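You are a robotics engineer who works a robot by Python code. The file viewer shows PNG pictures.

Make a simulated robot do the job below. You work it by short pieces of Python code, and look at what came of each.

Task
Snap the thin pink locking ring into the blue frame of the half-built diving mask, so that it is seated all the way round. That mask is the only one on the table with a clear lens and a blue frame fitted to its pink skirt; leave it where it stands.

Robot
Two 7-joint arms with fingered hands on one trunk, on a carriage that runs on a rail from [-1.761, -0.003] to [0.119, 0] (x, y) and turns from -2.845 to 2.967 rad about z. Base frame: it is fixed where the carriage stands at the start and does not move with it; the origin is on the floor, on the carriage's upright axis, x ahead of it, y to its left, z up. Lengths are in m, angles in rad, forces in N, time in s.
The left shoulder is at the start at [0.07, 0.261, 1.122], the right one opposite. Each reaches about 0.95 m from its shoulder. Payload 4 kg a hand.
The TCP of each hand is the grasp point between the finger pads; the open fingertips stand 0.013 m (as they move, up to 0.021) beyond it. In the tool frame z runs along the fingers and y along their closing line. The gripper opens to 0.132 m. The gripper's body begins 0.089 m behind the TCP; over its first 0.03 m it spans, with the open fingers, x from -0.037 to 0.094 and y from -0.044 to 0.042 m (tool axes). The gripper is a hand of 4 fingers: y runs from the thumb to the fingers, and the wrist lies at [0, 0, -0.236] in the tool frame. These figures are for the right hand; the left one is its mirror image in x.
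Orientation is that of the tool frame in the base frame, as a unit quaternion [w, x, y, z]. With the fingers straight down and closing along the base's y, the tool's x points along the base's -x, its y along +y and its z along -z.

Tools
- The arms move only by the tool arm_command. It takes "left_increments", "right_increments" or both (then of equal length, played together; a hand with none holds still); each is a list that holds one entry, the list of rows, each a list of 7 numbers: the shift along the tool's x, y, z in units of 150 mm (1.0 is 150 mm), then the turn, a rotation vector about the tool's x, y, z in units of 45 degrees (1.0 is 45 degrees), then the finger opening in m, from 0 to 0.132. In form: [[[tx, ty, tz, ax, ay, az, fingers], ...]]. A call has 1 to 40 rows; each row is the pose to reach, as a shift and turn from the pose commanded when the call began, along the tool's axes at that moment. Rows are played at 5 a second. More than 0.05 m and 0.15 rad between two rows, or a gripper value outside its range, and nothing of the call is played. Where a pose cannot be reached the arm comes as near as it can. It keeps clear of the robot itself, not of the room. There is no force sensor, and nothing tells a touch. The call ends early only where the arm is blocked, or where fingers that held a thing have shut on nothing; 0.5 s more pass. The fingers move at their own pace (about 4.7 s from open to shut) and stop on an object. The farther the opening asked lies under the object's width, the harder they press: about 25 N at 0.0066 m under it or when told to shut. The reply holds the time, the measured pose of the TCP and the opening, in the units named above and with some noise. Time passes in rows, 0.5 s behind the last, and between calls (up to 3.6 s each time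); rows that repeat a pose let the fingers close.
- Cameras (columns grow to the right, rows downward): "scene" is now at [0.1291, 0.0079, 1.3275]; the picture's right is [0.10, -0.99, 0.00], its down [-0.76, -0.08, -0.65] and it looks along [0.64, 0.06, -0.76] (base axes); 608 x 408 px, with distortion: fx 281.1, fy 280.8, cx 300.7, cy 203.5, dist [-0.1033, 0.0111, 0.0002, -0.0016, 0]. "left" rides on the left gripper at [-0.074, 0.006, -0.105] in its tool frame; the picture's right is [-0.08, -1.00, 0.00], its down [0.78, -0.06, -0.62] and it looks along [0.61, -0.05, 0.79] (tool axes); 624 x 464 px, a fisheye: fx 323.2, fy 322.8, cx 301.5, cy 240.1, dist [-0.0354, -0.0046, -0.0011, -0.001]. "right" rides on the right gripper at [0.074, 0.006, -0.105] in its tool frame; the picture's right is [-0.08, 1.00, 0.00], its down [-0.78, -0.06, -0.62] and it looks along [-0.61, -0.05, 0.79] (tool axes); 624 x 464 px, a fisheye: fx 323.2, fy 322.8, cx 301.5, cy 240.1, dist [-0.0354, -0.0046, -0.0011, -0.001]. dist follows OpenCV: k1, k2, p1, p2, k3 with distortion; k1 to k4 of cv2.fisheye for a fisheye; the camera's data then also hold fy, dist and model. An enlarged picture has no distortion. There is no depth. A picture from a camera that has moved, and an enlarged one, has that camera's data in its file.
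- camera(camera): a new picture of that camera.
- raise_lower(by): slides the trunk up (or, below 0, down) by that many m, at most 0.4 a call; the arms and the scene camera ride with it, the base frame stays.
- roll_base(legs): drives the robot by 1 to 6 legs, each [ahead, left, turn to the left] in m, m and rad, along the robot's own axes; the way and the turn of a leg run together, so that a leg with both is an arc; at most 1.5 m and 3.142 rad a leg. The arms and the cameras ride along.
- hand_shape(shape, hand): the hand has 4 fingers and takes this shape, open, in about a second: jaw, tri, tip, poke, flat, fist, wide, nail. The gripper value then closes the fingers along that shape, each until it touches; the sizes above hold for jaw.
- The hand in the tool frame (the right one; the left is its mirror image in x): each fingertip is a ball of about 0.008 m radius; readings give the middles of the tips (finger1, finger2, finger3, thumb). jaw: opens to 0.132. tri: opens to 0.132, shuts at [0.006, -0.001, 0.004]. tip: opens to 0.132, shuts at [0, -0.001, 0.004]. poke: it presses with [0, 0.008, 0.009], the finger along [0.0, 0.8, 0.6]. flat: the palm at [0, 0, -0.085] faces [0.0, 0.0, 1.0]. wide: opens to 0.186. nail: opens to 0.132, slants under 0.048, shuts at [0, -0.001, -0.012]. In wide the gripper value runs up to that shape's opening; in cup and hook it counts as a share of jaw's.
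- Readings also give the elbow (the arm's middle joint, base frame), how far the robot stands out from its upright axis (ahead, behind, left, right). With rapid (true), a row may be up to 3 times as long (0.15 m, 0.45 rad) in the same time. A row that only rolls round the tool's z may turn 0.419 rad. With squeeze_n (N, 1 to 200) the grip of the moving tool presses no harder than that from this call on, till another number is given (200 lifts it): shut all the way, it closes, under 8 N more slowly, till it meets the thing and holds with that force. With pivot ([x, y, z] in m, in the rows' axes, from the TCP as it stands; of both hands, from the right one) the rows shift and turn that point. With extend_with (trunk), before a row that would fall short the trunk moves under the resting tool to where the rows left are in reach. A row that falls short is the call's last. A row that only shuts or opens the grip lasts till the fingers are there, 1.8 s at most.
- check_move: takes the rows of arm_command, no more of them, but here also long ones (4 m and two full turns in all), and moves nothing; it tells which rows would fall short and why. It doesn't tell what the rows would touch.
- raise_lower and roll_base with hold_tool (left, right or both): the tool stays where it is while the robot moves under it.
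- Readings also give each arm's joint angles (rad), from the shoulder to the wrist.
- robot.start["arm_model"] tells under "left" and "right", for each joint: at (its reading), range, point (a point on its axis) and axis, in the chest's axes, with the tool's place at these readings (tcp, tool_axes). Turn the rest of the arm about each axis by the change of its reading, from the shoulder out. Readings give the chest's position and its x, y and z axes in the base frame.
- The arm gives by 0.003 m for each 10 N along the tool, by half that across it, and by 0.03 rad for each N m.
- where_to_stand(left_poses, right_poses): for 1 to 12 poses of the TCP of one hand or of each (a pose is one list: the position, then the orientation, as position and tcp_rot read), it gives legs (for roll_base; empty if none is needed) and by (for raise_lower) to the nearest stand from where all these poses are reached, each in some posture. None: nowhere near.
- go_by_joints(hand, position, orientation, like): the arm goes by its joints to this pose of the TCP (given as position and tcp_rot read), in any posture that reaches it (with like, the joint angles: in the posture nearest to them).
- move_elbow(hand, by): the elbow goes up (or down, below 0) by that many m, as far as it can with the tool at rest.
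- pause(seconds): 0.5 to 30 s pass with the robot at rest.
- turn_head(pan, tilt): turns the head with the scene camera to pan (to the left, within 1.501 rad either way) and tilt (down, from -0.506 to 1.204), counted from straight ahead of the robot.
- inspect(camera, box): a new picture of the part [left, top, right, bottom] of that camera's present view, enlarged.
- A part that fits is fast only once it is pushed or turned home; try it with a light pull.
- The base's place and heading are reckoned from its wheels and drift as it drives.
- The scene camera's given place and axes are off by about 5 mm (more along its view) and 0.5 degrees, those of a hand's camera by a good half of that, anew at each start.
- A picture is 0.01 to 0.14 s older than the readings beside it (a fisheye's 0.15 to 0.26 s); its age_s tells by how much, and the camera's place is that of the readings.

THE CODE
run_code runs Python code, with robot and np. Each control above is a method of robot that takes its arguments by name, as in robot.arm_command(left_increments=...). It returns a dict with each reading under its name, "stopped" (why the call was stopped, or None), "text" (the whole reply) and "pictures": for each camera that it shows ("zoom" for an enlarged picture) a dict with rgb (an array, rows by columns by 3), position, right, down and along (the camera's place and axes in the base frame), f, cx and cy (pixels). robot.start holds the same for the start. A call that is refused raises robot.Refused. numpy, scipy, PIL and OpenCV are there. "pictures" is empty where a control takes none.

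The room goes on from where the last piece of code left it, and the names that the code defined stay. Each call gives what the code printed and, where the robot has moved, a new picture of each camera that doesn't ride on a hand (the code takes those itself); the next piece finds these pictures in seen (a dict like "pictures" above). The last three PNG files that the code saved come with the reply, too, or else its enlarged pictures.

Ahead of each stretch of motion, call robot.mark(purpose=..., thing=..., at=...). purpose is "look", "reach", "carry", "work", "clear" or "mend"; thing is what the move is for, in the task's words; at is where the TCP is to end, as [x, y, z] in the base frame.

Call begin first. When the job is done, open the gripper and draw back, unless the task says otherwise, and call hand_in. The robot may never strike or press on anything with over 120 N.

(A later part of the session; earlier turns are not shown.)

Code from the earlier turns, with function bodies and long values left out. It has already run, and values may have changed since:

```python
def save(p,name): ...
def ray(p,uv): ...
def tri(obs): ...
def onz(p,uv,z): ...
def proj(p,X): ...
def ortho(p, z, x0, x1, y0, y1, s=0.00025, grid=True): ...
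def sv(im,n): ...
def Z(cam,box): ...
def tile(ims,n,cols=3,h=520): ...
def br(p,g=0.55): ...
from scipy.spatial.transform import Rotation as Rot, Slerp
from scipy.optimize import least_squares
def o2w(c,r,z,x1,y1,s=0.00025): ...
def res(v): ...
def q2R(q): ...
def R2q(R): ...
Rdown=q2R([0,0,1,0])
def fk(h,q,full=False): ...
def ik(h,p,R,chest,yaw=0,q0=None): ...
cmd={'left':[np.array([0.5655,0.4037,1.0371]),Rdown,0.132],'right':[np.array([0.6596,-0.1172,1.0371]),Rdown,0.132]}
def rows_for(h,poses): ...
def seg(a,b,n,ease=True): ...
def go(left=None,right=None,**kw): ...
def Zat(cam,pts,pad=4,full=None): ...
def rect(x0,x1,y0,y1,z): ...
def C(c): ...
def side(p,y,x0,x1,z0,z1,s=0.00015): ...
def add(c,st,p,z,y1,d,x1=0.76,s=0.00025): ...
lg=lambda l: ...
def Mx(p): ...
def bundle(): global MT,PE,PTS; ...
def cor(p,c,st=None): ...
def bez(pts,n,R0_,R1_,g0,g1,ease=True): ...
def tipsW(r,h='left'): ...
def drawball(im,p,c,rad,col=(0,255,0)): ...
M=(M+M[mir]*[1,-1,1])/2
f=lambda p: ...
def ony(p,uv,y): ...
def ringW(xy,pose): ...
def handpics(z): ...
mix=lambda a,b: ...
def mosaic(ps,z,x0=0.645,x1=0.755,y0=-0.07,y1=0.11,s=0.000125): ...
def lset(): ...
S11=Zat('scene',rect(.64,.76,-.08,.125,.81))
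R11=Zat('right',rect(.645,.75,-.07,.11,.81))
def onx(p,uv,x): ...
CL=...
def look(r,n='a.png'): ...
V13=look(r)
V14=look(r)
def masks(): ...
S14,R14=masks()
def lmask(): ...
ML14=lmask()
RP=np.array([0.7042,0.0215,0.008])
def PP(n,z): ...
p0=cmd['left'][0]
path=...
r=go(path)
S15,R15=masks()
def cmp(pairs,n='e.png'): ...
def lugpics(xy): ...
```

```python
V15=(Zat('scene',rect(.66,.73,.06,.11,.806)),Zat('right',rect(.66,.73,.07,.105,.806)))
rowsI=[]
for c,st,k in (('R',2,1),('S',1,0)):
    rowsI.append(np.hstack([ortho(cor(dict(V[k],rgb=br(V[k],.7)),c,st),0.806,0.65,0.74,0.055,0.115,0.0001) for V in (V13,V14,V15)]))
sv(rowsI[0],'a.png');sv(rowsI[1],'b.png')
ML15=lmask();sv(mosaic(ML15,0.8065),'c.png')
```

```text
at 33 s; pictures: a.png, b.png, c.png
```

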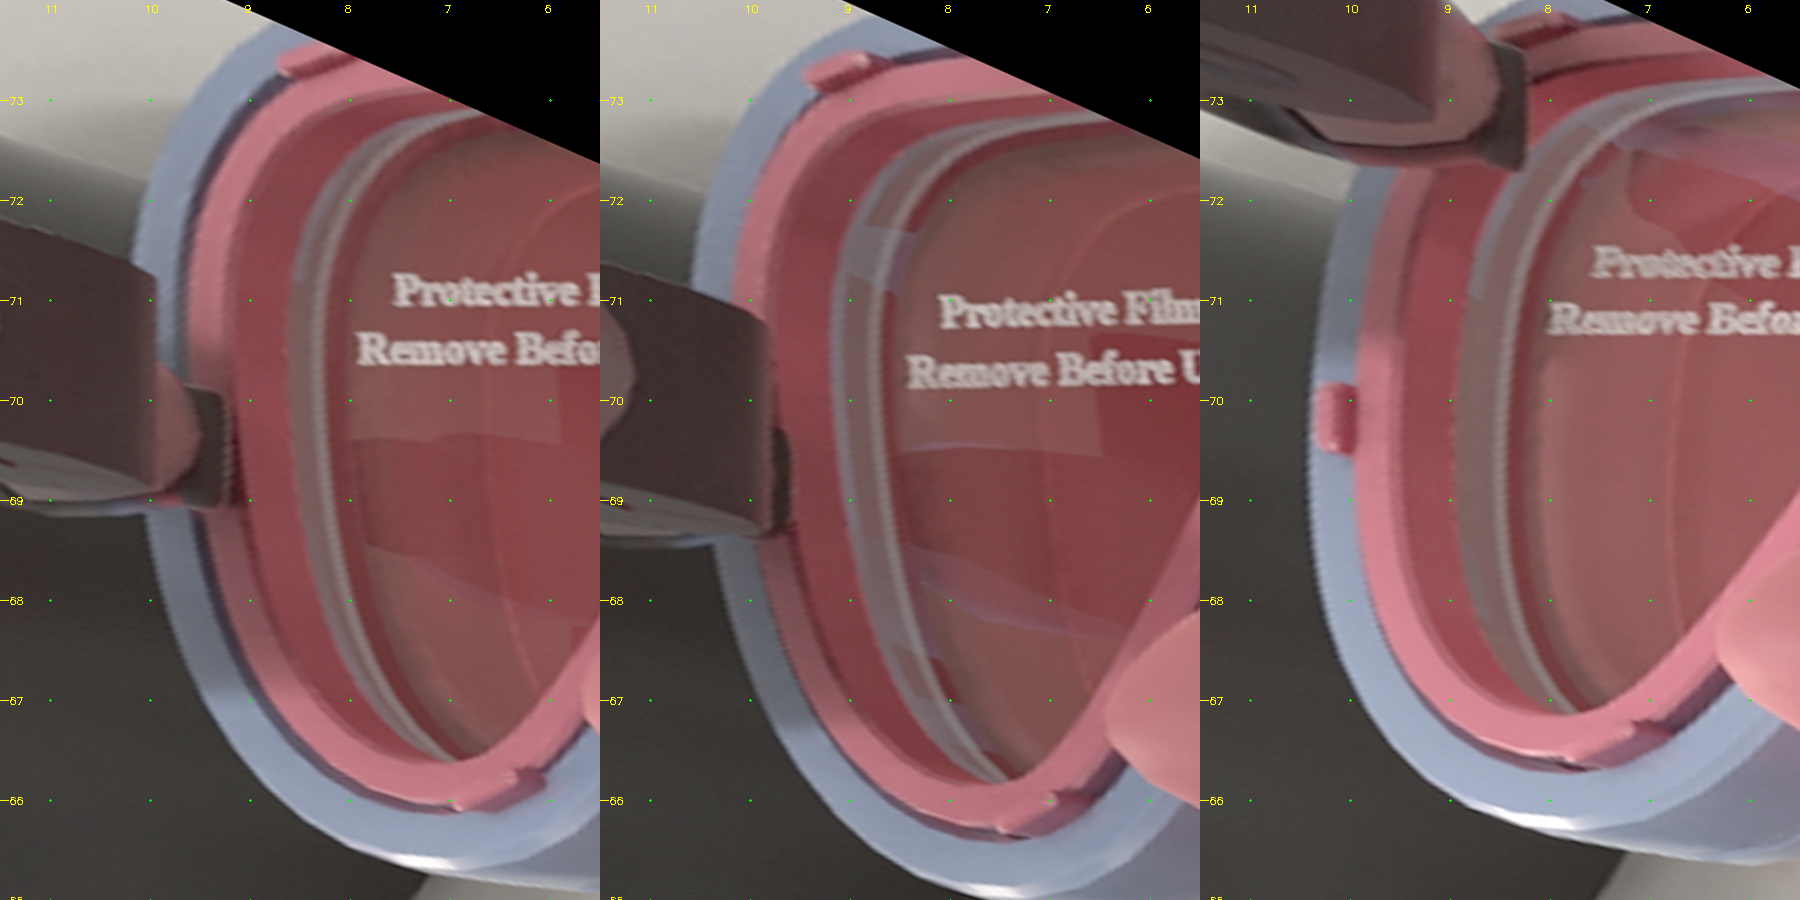

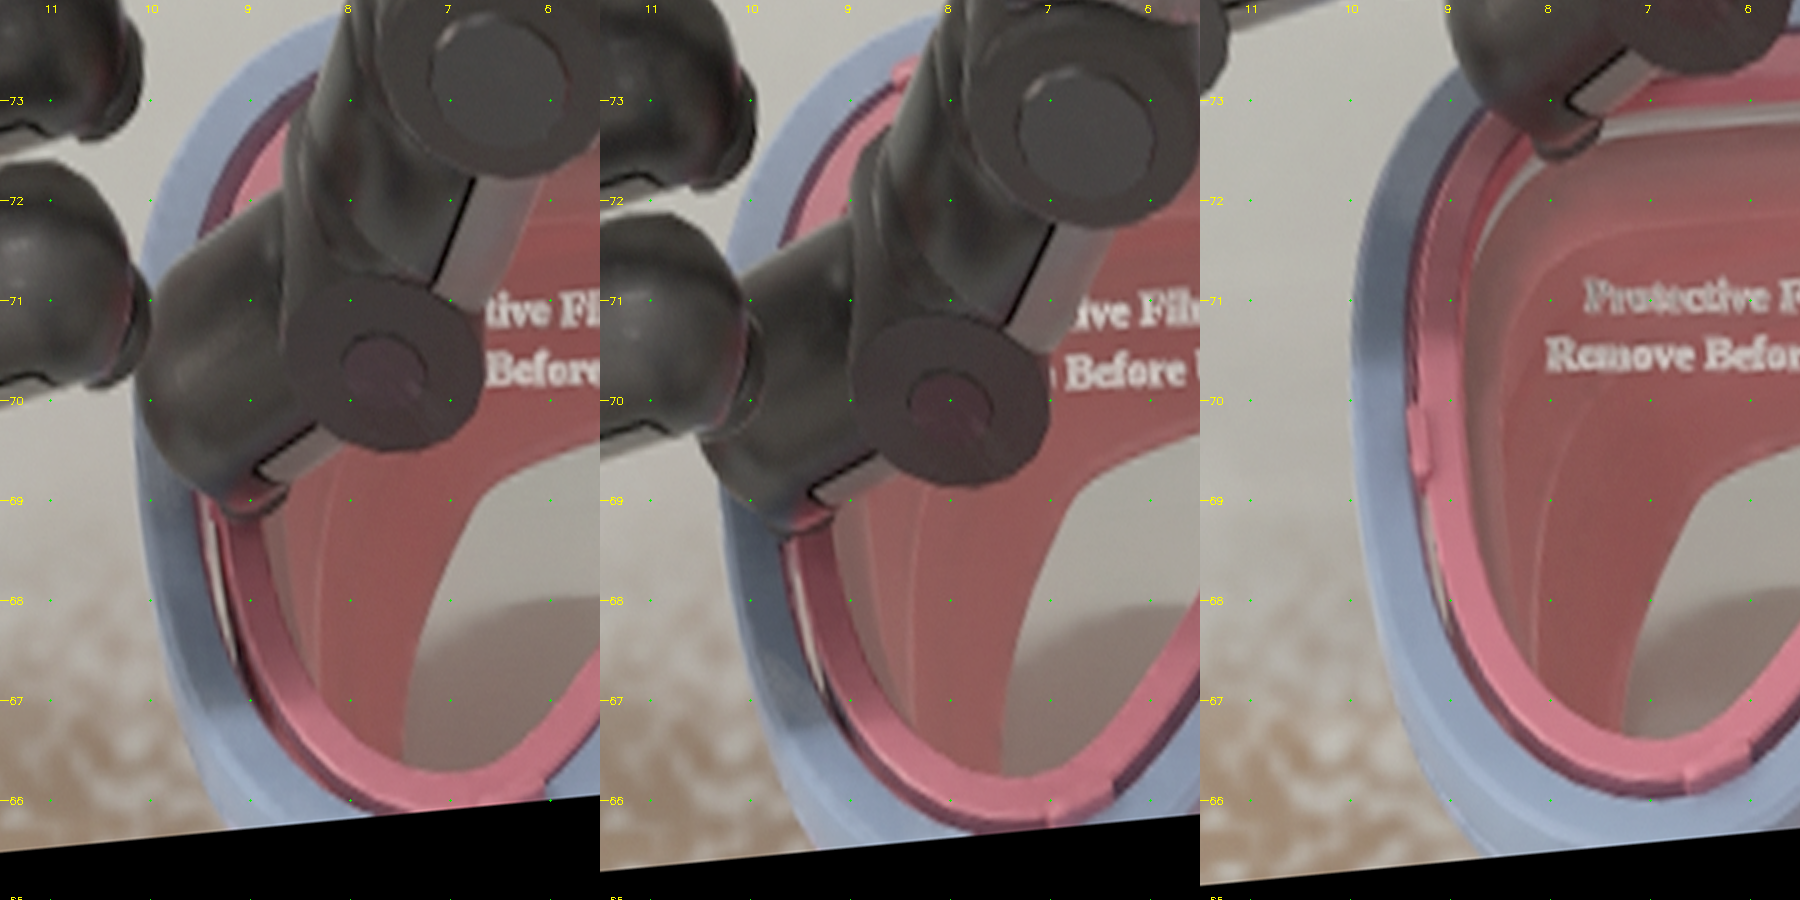

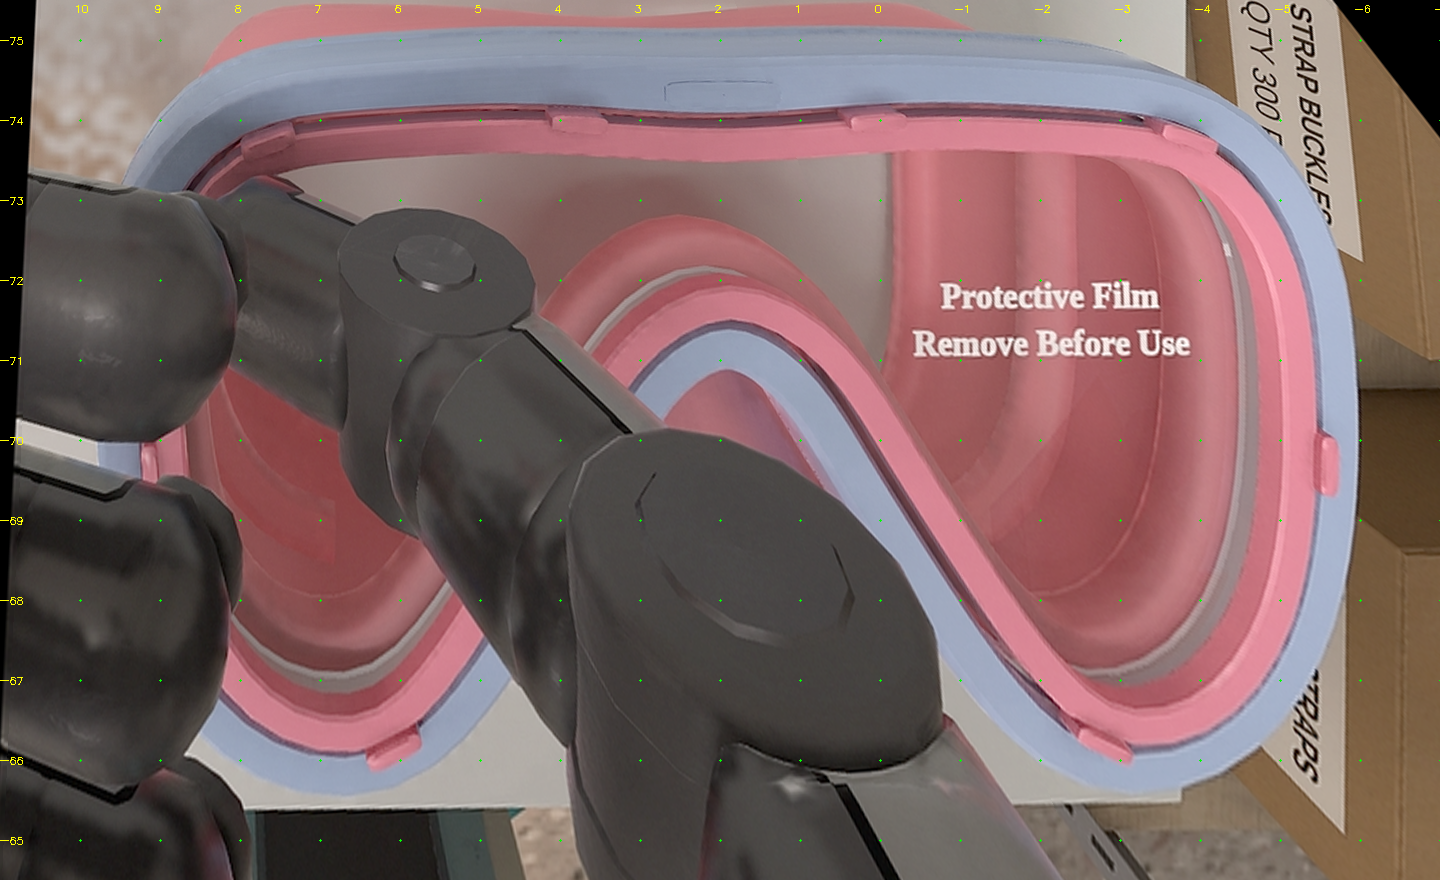

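```python
ZC=0.8205
def pressrows(xy,overs,k=0.5,R=None):
    R=R or Rdown;ty=R.apply([0,1,0])
    return [(np.array([xy[0],xy[1],ZC-o])-k*max(o,0)*ty,R,0.0) for o in overs]
XY=(0.7300,0.0765)
robot.mark(purpose='work',thing='pink locking ring',at=[XY[0],XY[1]-0.0045,ZC-0.009])
r=go(pressrows(XY,(-0.002,0.001,0.005,0.009)));r16=r
V16=look(r);S16,R16=masks();cmp([(S15,R15),(S16,R16)])
ML16=lmask();sv(mosaic(ML16,0.8065),'c.png')
```

```text
left t 34.1 pos [0.7305, 0.0705, 0.8135] err mm [ 0.5 -1.5  2. ] rot err [-0.002 -0.002 -0.002] open 0.0 tips [[-0.0237, 0.011, -0.0336], [0.0, 0.0127, -0.0323], [0.0234, 0.0113, -0.0324], [0.0002, 0.0028, 0.001]] chest z 1.1223
thumb [0.7303 0.0733 0.8125]
at 34 s; pictures: scene, a.png, e.png, c.png
```

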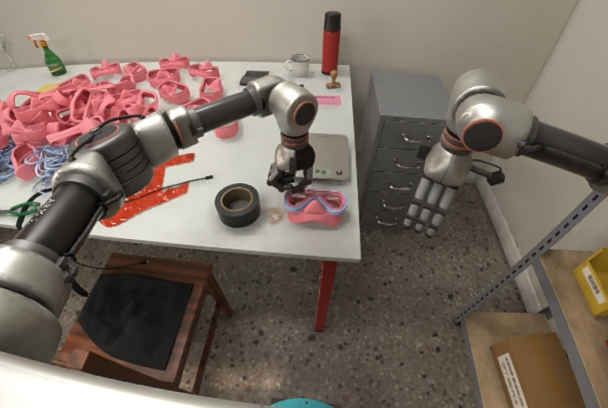

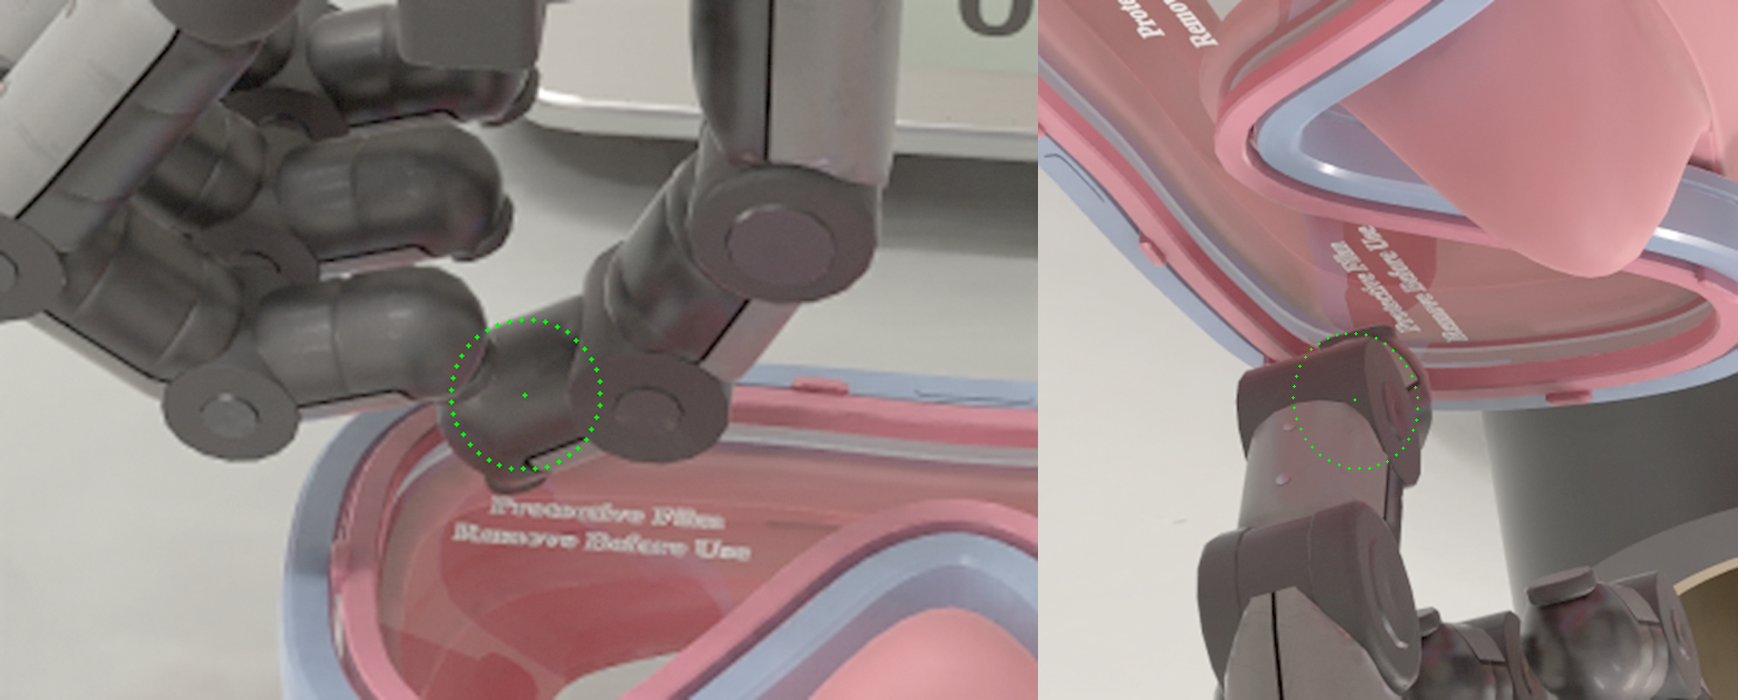

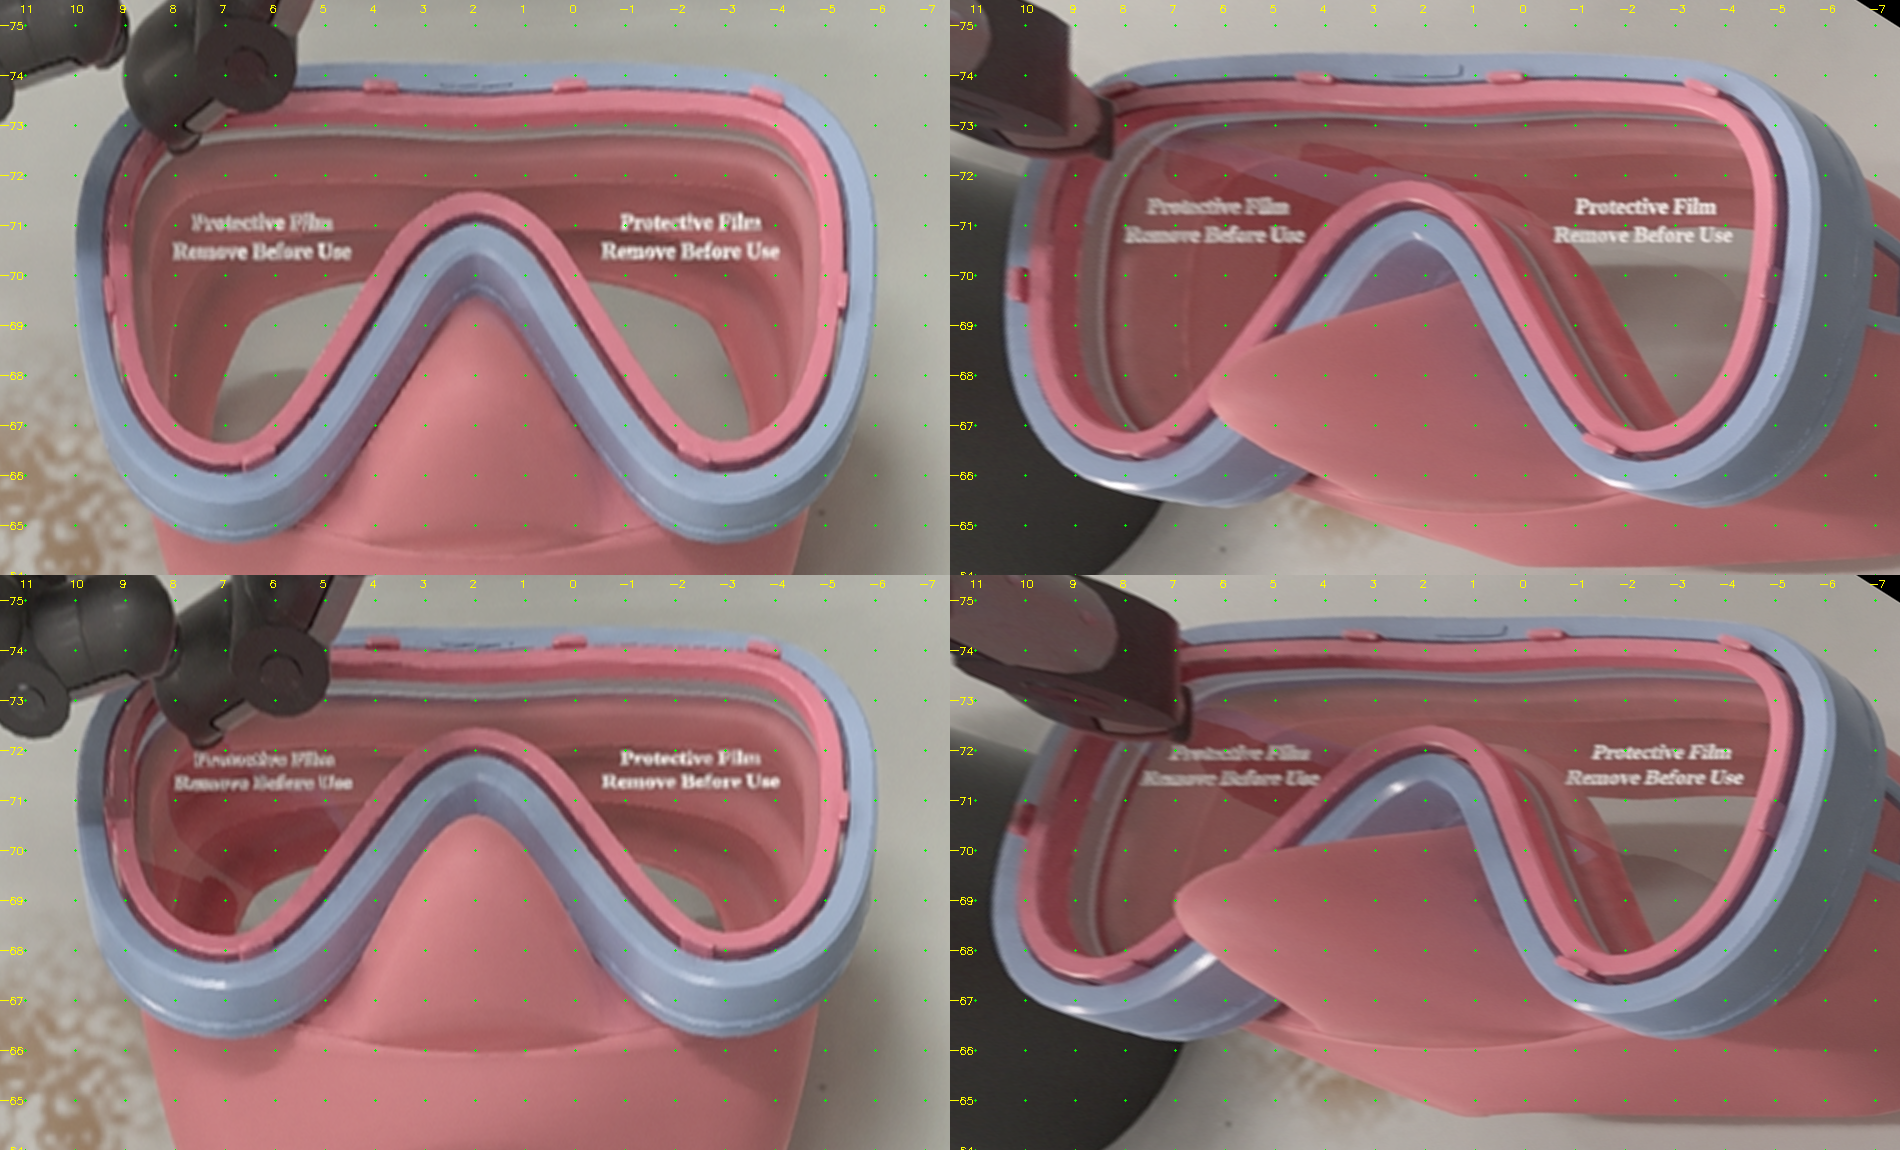

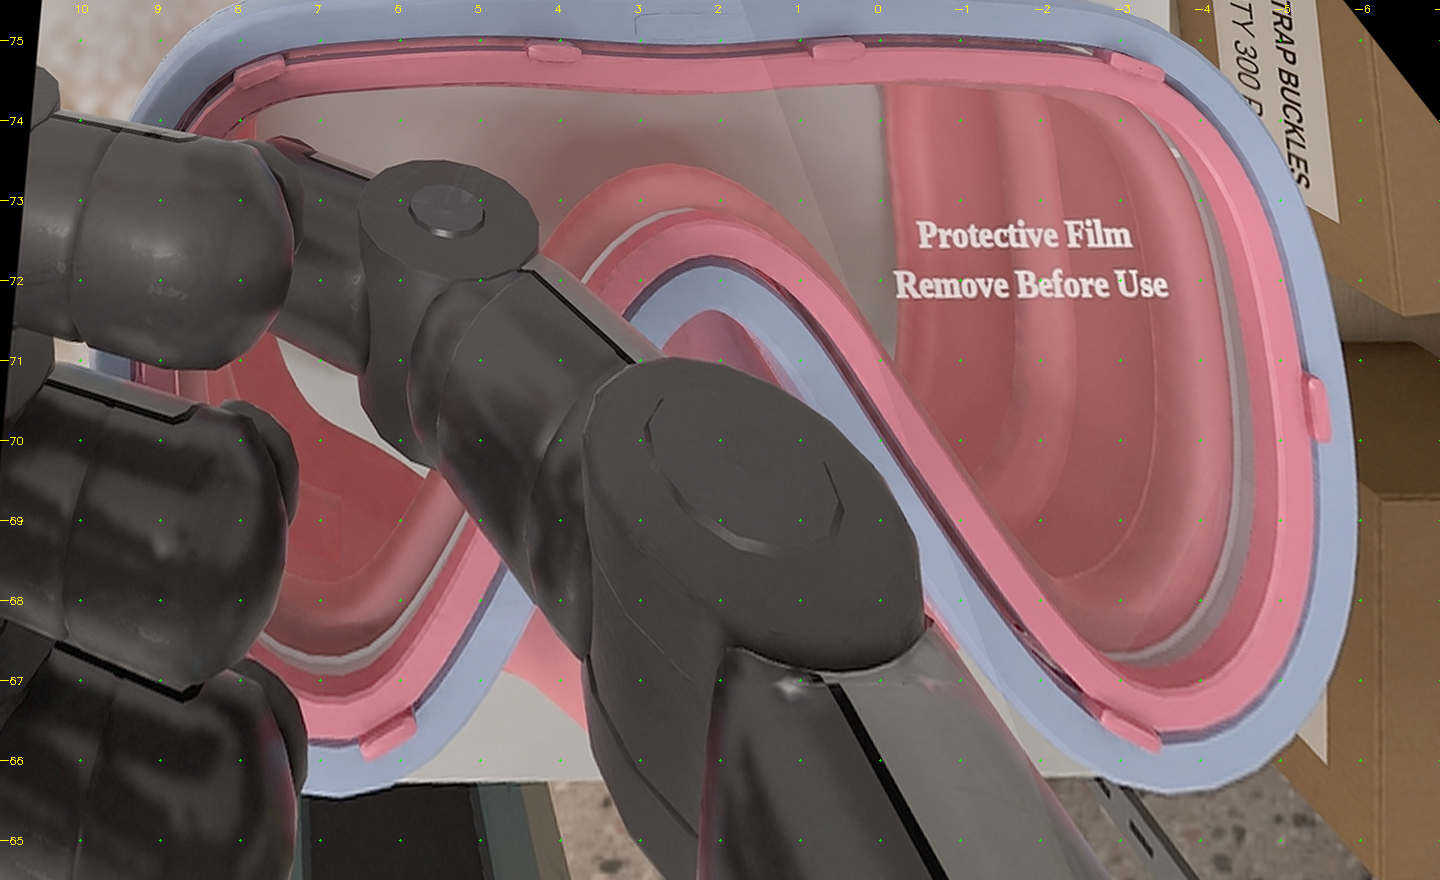

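```python
p0=cmd['left'][0]
robot.mark(purpose='mend',thing='diving mask',at=[0.727,0.074,0.826])
r=go([(np.array([0.730-0.003*u,0.072+0.002*u,p0[2]+(0.826-p0[2])*u**1.4]),Rdown,0.0) for u in np.arange(1,8)/7]);r17=r
S17,R17=masks();cmp([(S15,R15),(S17,R17)])
ML17=lmask();sv(mosaic(ML17,0.8065),'c.png')
Rb=Zat('right',rect(.645,.75,-.07,-.03,.745)+rect(.645,.75,-.07,-.03,.81))
sv(np.vstack([side(cor(Rb,'R',2),-0.043,0.63,0.77,0.735,0.815),side(cor(R16,'R',2),-0.043,0.63,0.77,0.735,0.815)]),'d.png')
```

```text
left t 36.0 pos [0.7275, 0.0728, 0.8275] err mm [ 0.5 -1.2  1.5] rot err [-0.002  0.    -0.002] open 0.0 tips [[-0.0237, 0.011, -0.0336], [0.0, 0.0127, -0.0323], [0.0234, 0.0113, -0.0324], [-0.0003, -0.0002, 0.004]] chest z 1.1222
at 36 s; pictures: scene, e.png, c.png, d.png
```

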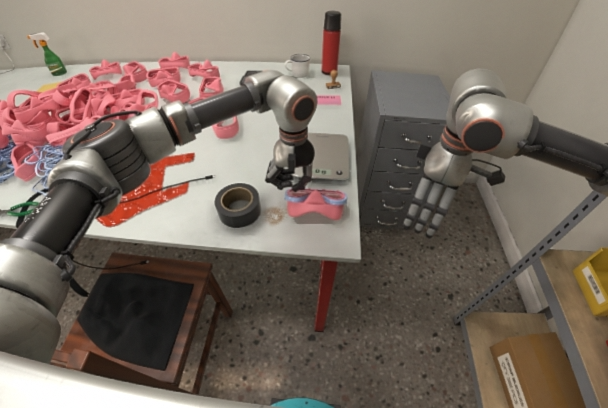

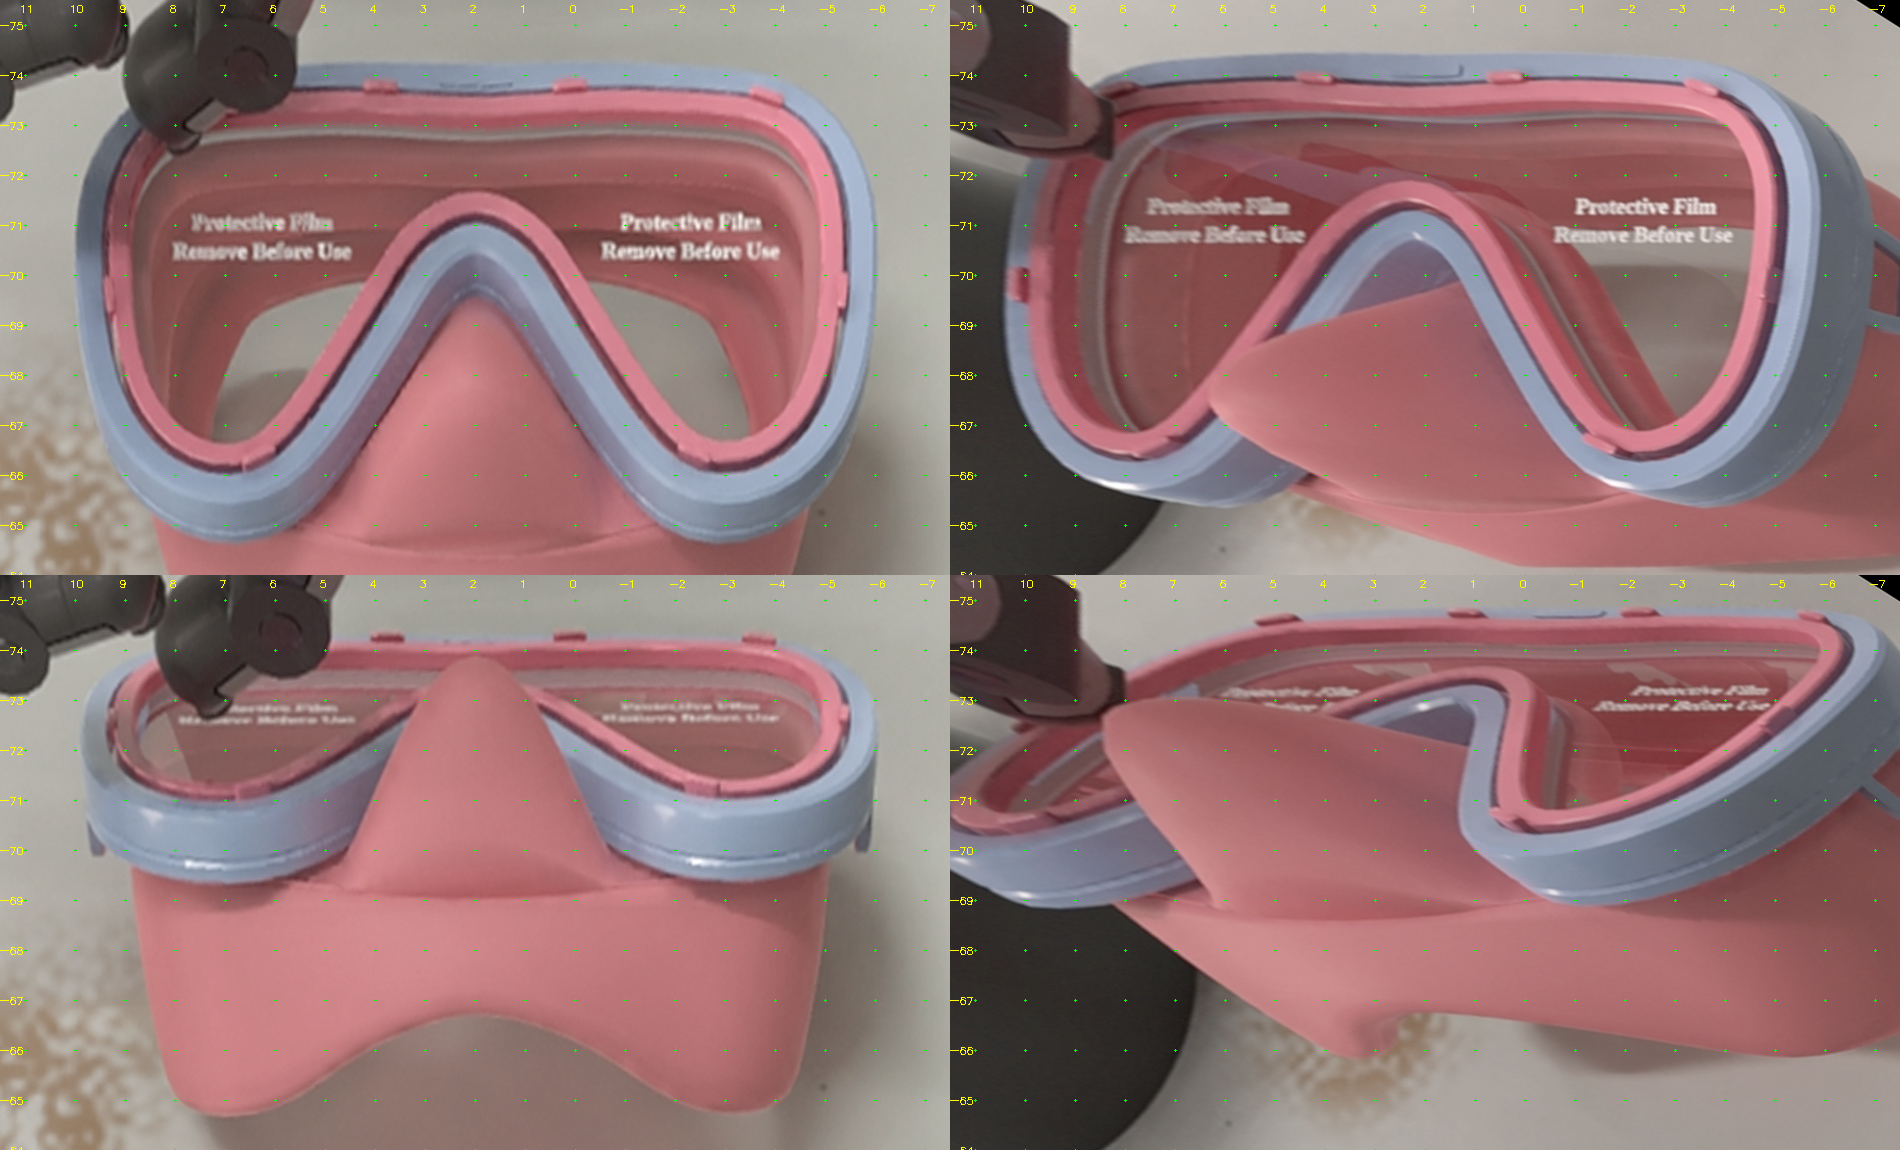

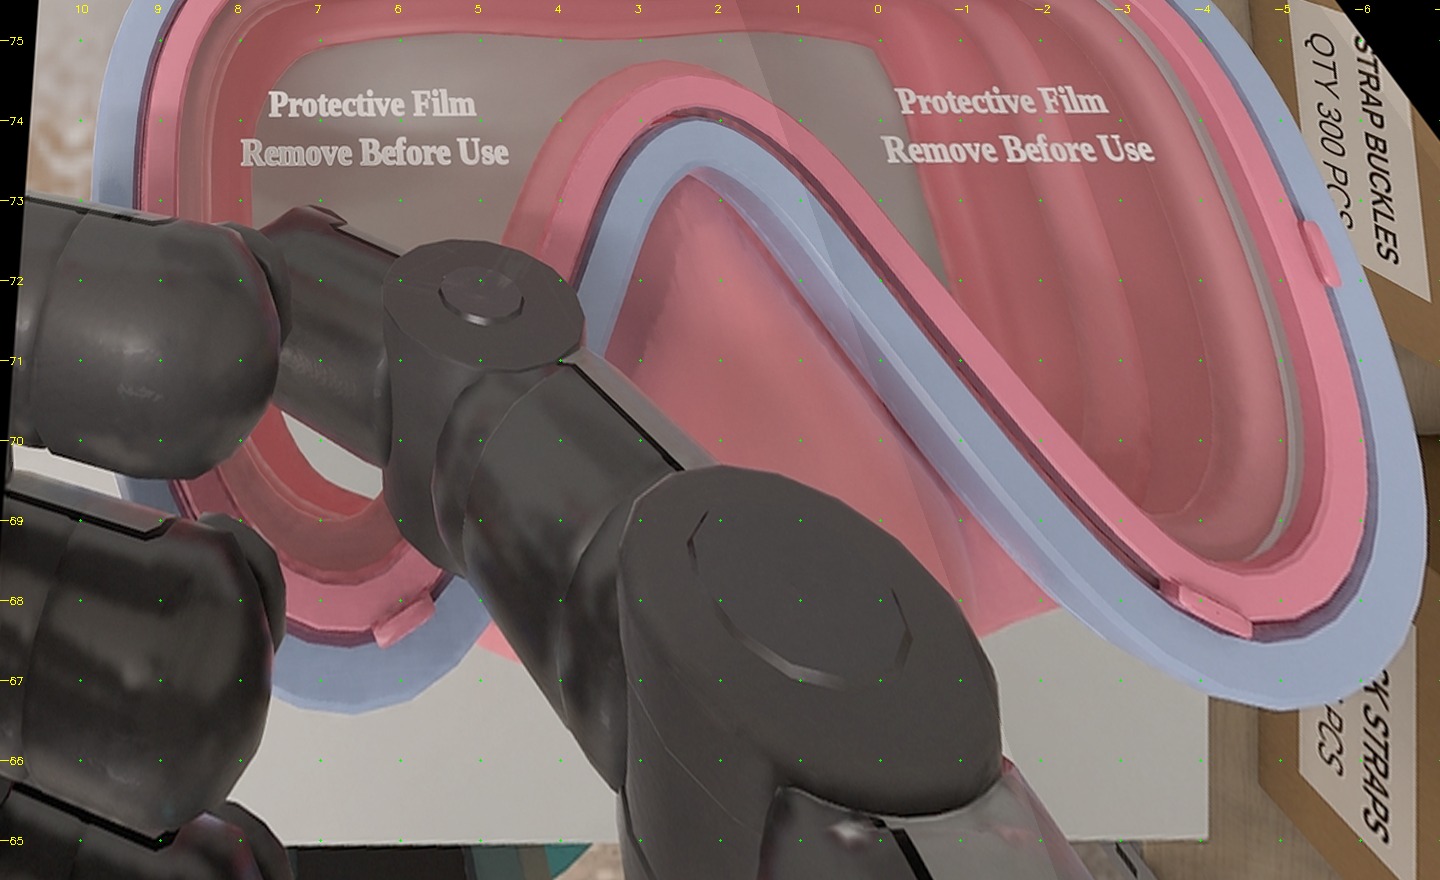

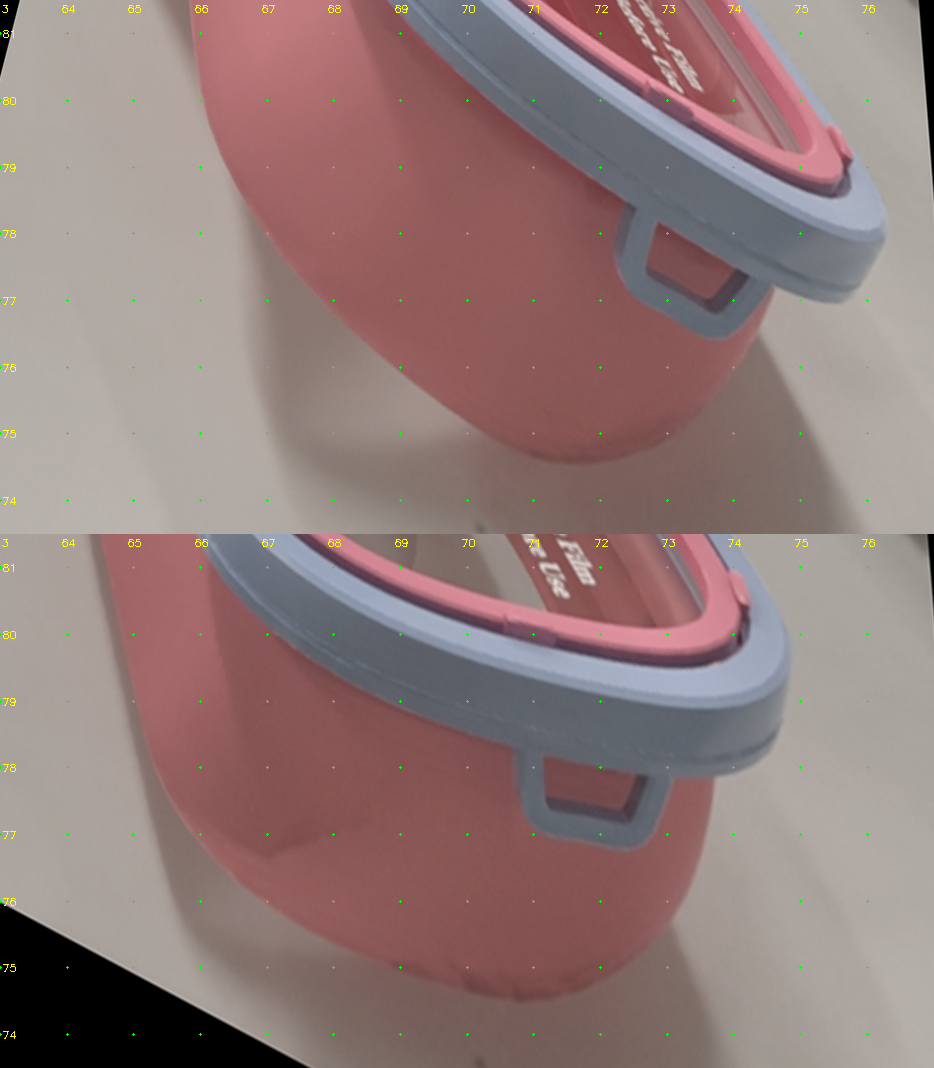

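```python
S18,R18=masks();Rb2=Zat('right',rect(.645,.78,-.07,.11,.745)+rect(.645,.78,-.07,.11,.84));L18=C('left');L18z=Z('left',[230,40,560,300])
tile([S18,br(Rb2,.7),br(L18z,.7),mix(S17,S18)],'a.png',2,640)
sv(mosaic([cor(L18z,'L')],0.8065,0.665,0.775),'c.png')
print([ (k,p.get('age_s')) for k,p in (('S',S18),('R',R18),('L',L18))])
```

```text
[('S', 0.092), ('R', 0.188), ('L', 0.191)]
at 36 s; pictures: a.png, c.png
```

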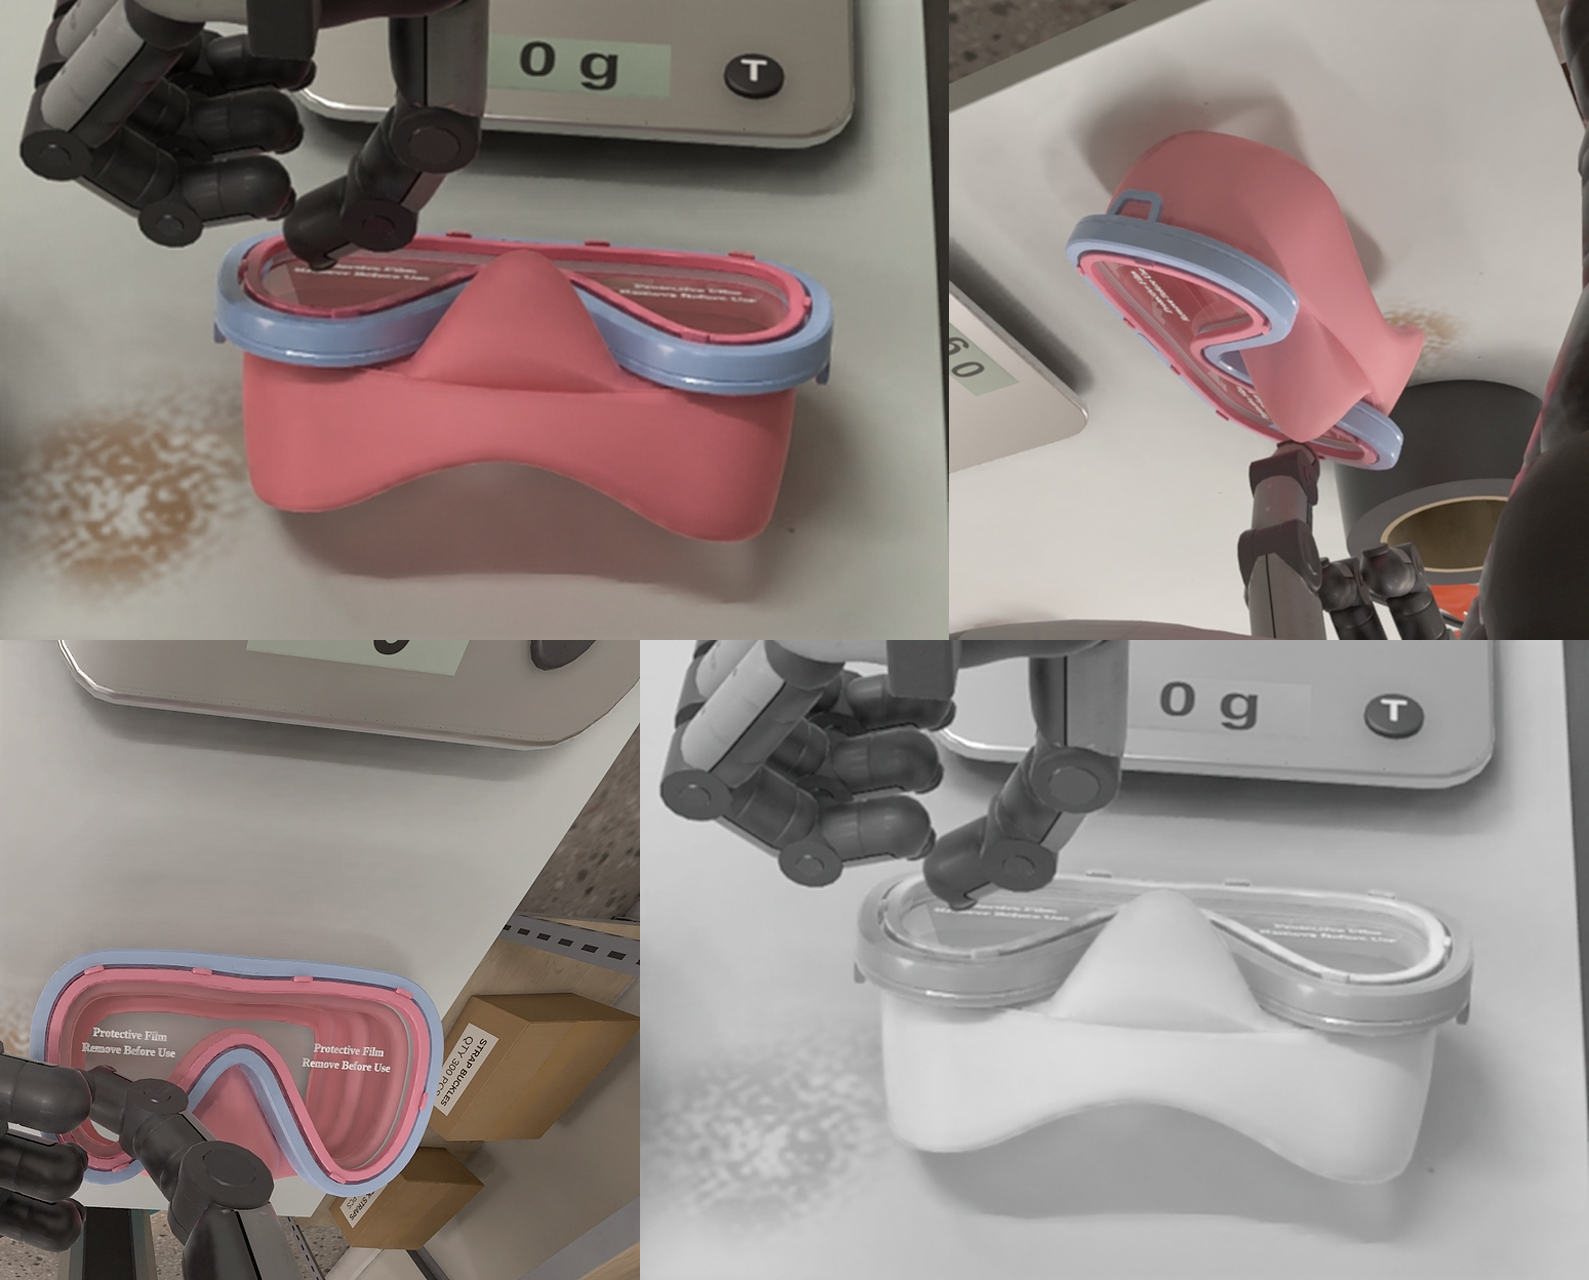

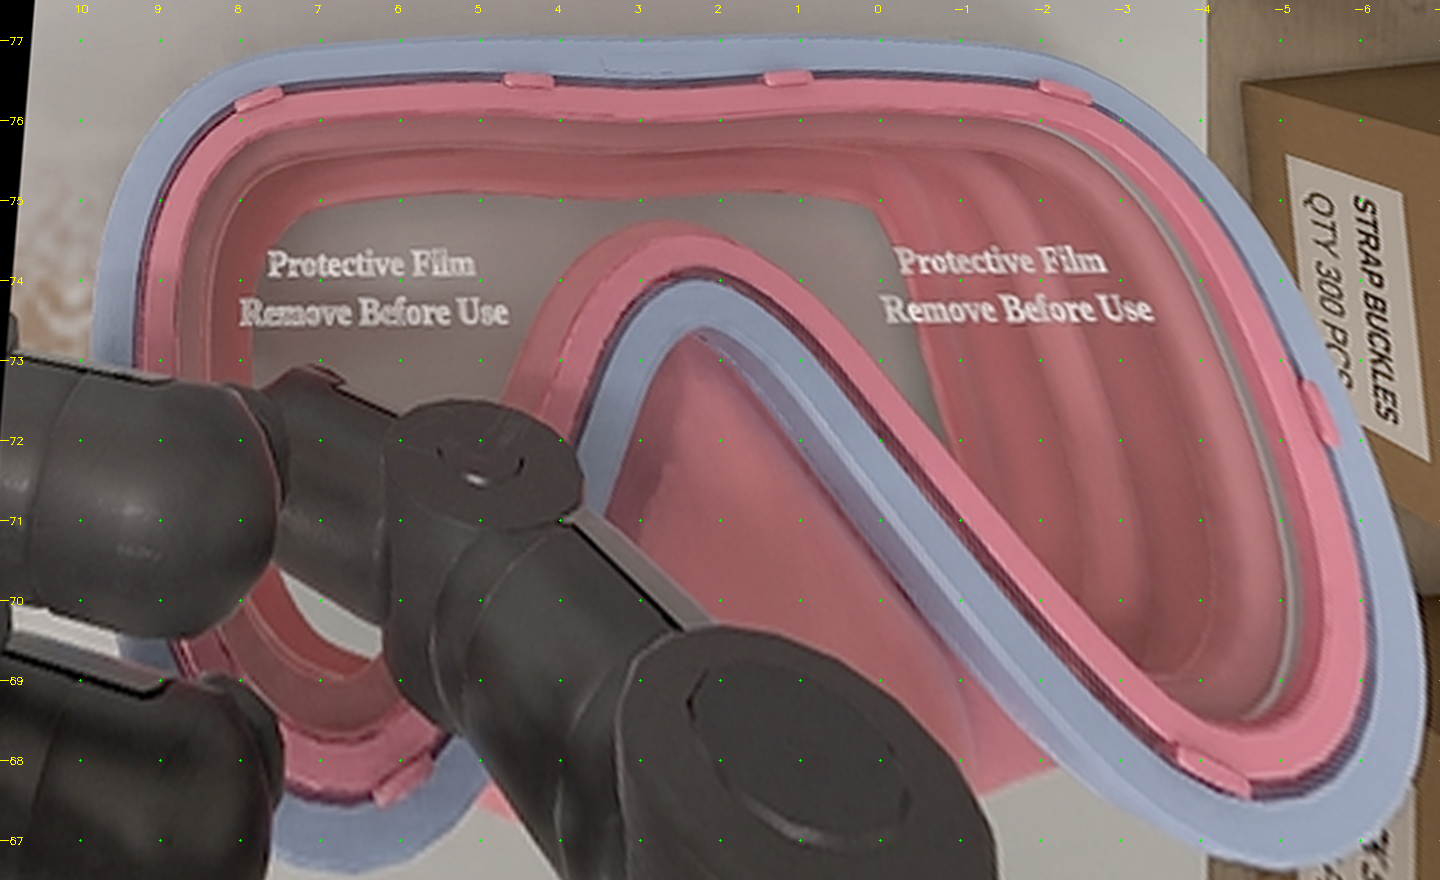

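```python
def fitring(obs,x0):
    def f(v):
        X=Rot.from_rotvec(v[3:]).apply(M)+v[:3];out=[]
        for i,p,Y in obs:
            d=Y-p['position'];d/=np.linalg.norm(d);out+=list(np.cross(X[i]-p['position'],d)*1000)
        return out
    s=least_squares(f,x0);return s.x,round(np.sqrt(2*s.cost/len(obs)),2)
oL=[(i,cor(L18z,'L'),o2w(*u,.8065,.775,.11,.000125)) for i,u in {0:(259,99),1:(529,80),2:(787,78),3:(1065,91),5:(1321,413),6:(403,785),7:(1217,775)}.items()]
oS=[(i,cor(S17,'S',1),o2w(u[0],u[1]-575,.806,.755,.115,.0002)) for i,u in {1:(387,636),2:(569,635),3:(758,638),4:(113,715),5:(845,712),6:(253,789),7:(701,786)}.items()]
oR=[(i,cor(R17,'R',2),o2w(u[0]-950,u[1]-575,.806,.755,.115,.0002)) for i,u in {0:(1274,620),1:(1463,613),2:(1637,612),3:(1815,617),6:(985,820),7:(1503,815)}.items()]
for o in (oL,oS,oR,oL+oS+oR): v,e=fitring(o,[.73,.02,.8,0,.5,0]);print(v,e,np.degrees(v[4]))
T=tipsW(r17);Rr_=Rot.from_rotvec(v[3:]);print('thumb',T[3],'in ring frame',Rr_.inv().apply(T[3]-v[:3]),'nail near',Rr_.inv().apply(T[3]+[-.0055,0,-.0103]-v[:3]))
print('f3 joint',Rr_.inv().apply(T[2]+[0,.022,-.004]-v[:3]));print(Rr_.apply(M)+v[:3],'nose',Rr_.apply([-.039,0,.019])+v[:3])
v18=v
oS=[(i,cor(S16,'S',1),o2w(u[0],u[1]-575,.806,.755,.115,.0002)) for i,u in {1:(382,642),2:(570,641),3:(764,648),4:(112,803),5:(843,803),6:(255,947),7:(696,945)}.items()]
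oL=[(i,ML16[0],o2w(*u,.8065,.755,.11,.000125)) for i,u in {0:(260,71),1:(554,52),2:(839,49),3:(1137,68),5:(1318,408),6:(388,736),7:(1131,731)}.items()]
print('r16',fitring(oS,[.73,.02,.8,0,.2,0]),fitring(oL,[.73,.02,.8,0,.2,0]),fitring(oL+oS,[.73,.02,.8,0,.2,0]))
oS=[(i,cor(S15,'S',1),o2w(u[0],u[1],.806,.755,.115,.0002)) for i,u in {1:(380,85),2:(570,85),3:(766,93),4:(110,290),5:(842,289),6:(259,454),7:(694,452)}.items()]
oR=[(i,cor(R15,'R',2),o2w(u[0]-950,u[1],.806,.755,.115,.0002)) for i,u in {0:(1119,90),1:(1312,78),2:(1503,78),3:(1700,86),4:(1015,284),6:(1147,447),7:(1597,444)}.items()]
oL=[(i,ML15[0],o2w(*u,.8065,.755,.11,.000125)) for i,u in {0:(268,143),1:(580,124),2:(878,122),3:(1189,138),5:(1328,465),6:(393,751),7:(1106,746)}.items()]
print('r15',[fitring(o,[.7,.02,.8,0,0,0]) for o in (oS,oR,oL,oS+oR+oL)])
```

```text
[0.7342 0.0194 0.802  0.001  0.5257 0.0091] 0.12 30.12091721869164
[0.7361 0.0195 0.8012 0.0002 0.5238 0.0064] 0.35 30.012066335205724
[0.7315 0.0128 0.8083 0.0022 0.5424 0.0106] 0.65 31.077833397616466
[0.7345 0.0196 0.8031 0.0063 0.5289 0.0098] 0.8 30.30242255957879
thumb [0.7278 0.0726 0.8235] in ring frame [-0.0155  0.0532  0.014 ] nail near [-0.0151  0.0531  0.0023]
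f3 joint [-0.0519  0.0872  0.0299]
[[ 0.7578  0.0779  0.7898]
 [ 0.76    0.0388  0.7883]
 [ 0.7603  0.0012  0.788 ]
 [ 0.7587 -0.038   0.7888]
 [ 0.7234  0.0925  0.8099]
 [ 0.7245 -0.0535  0.8087]
 [ 0.6955  0.0625  0.8261]
 [ 0.6961 -0.0242  0.8254]] nose [0.7105 0.0192 0.8392]
r16 (array([ 0.7188,  0.0197,  0.8055, -0.0004,  0.1907,  0.0011]), np.float64(0.56)) (array([ 0.7163,  0.0194,  0.8052, -0.0014,  0.1867,  0.007 ]), np.float64(0.16)) (array([0.7174, 0.0198, 0.8067, 0.0063, 0.1864, 0.0041]), np.float64(0.65))
r15 [(array([0.7075, 0.0198, 0.8076, 0.001 , 0.017 , 0.0037]), np.float64(0.19)), (array([ 0.7085,  0.02  ,  0.8099, -0.0018,  0.0652,  0.0048]), np.float64(0.19)), (array([0.7096, 0.0183, 0.8071, 0.0012, 0.0502, 0.006 ]), np.float64(0.11)), (array([0.7088, 0.0197, 0.8082, 0.0069, 0.0419, 0.0072]), np.float64(1.62))]
at 36 s; pictures: none, as the robot has not moved
```

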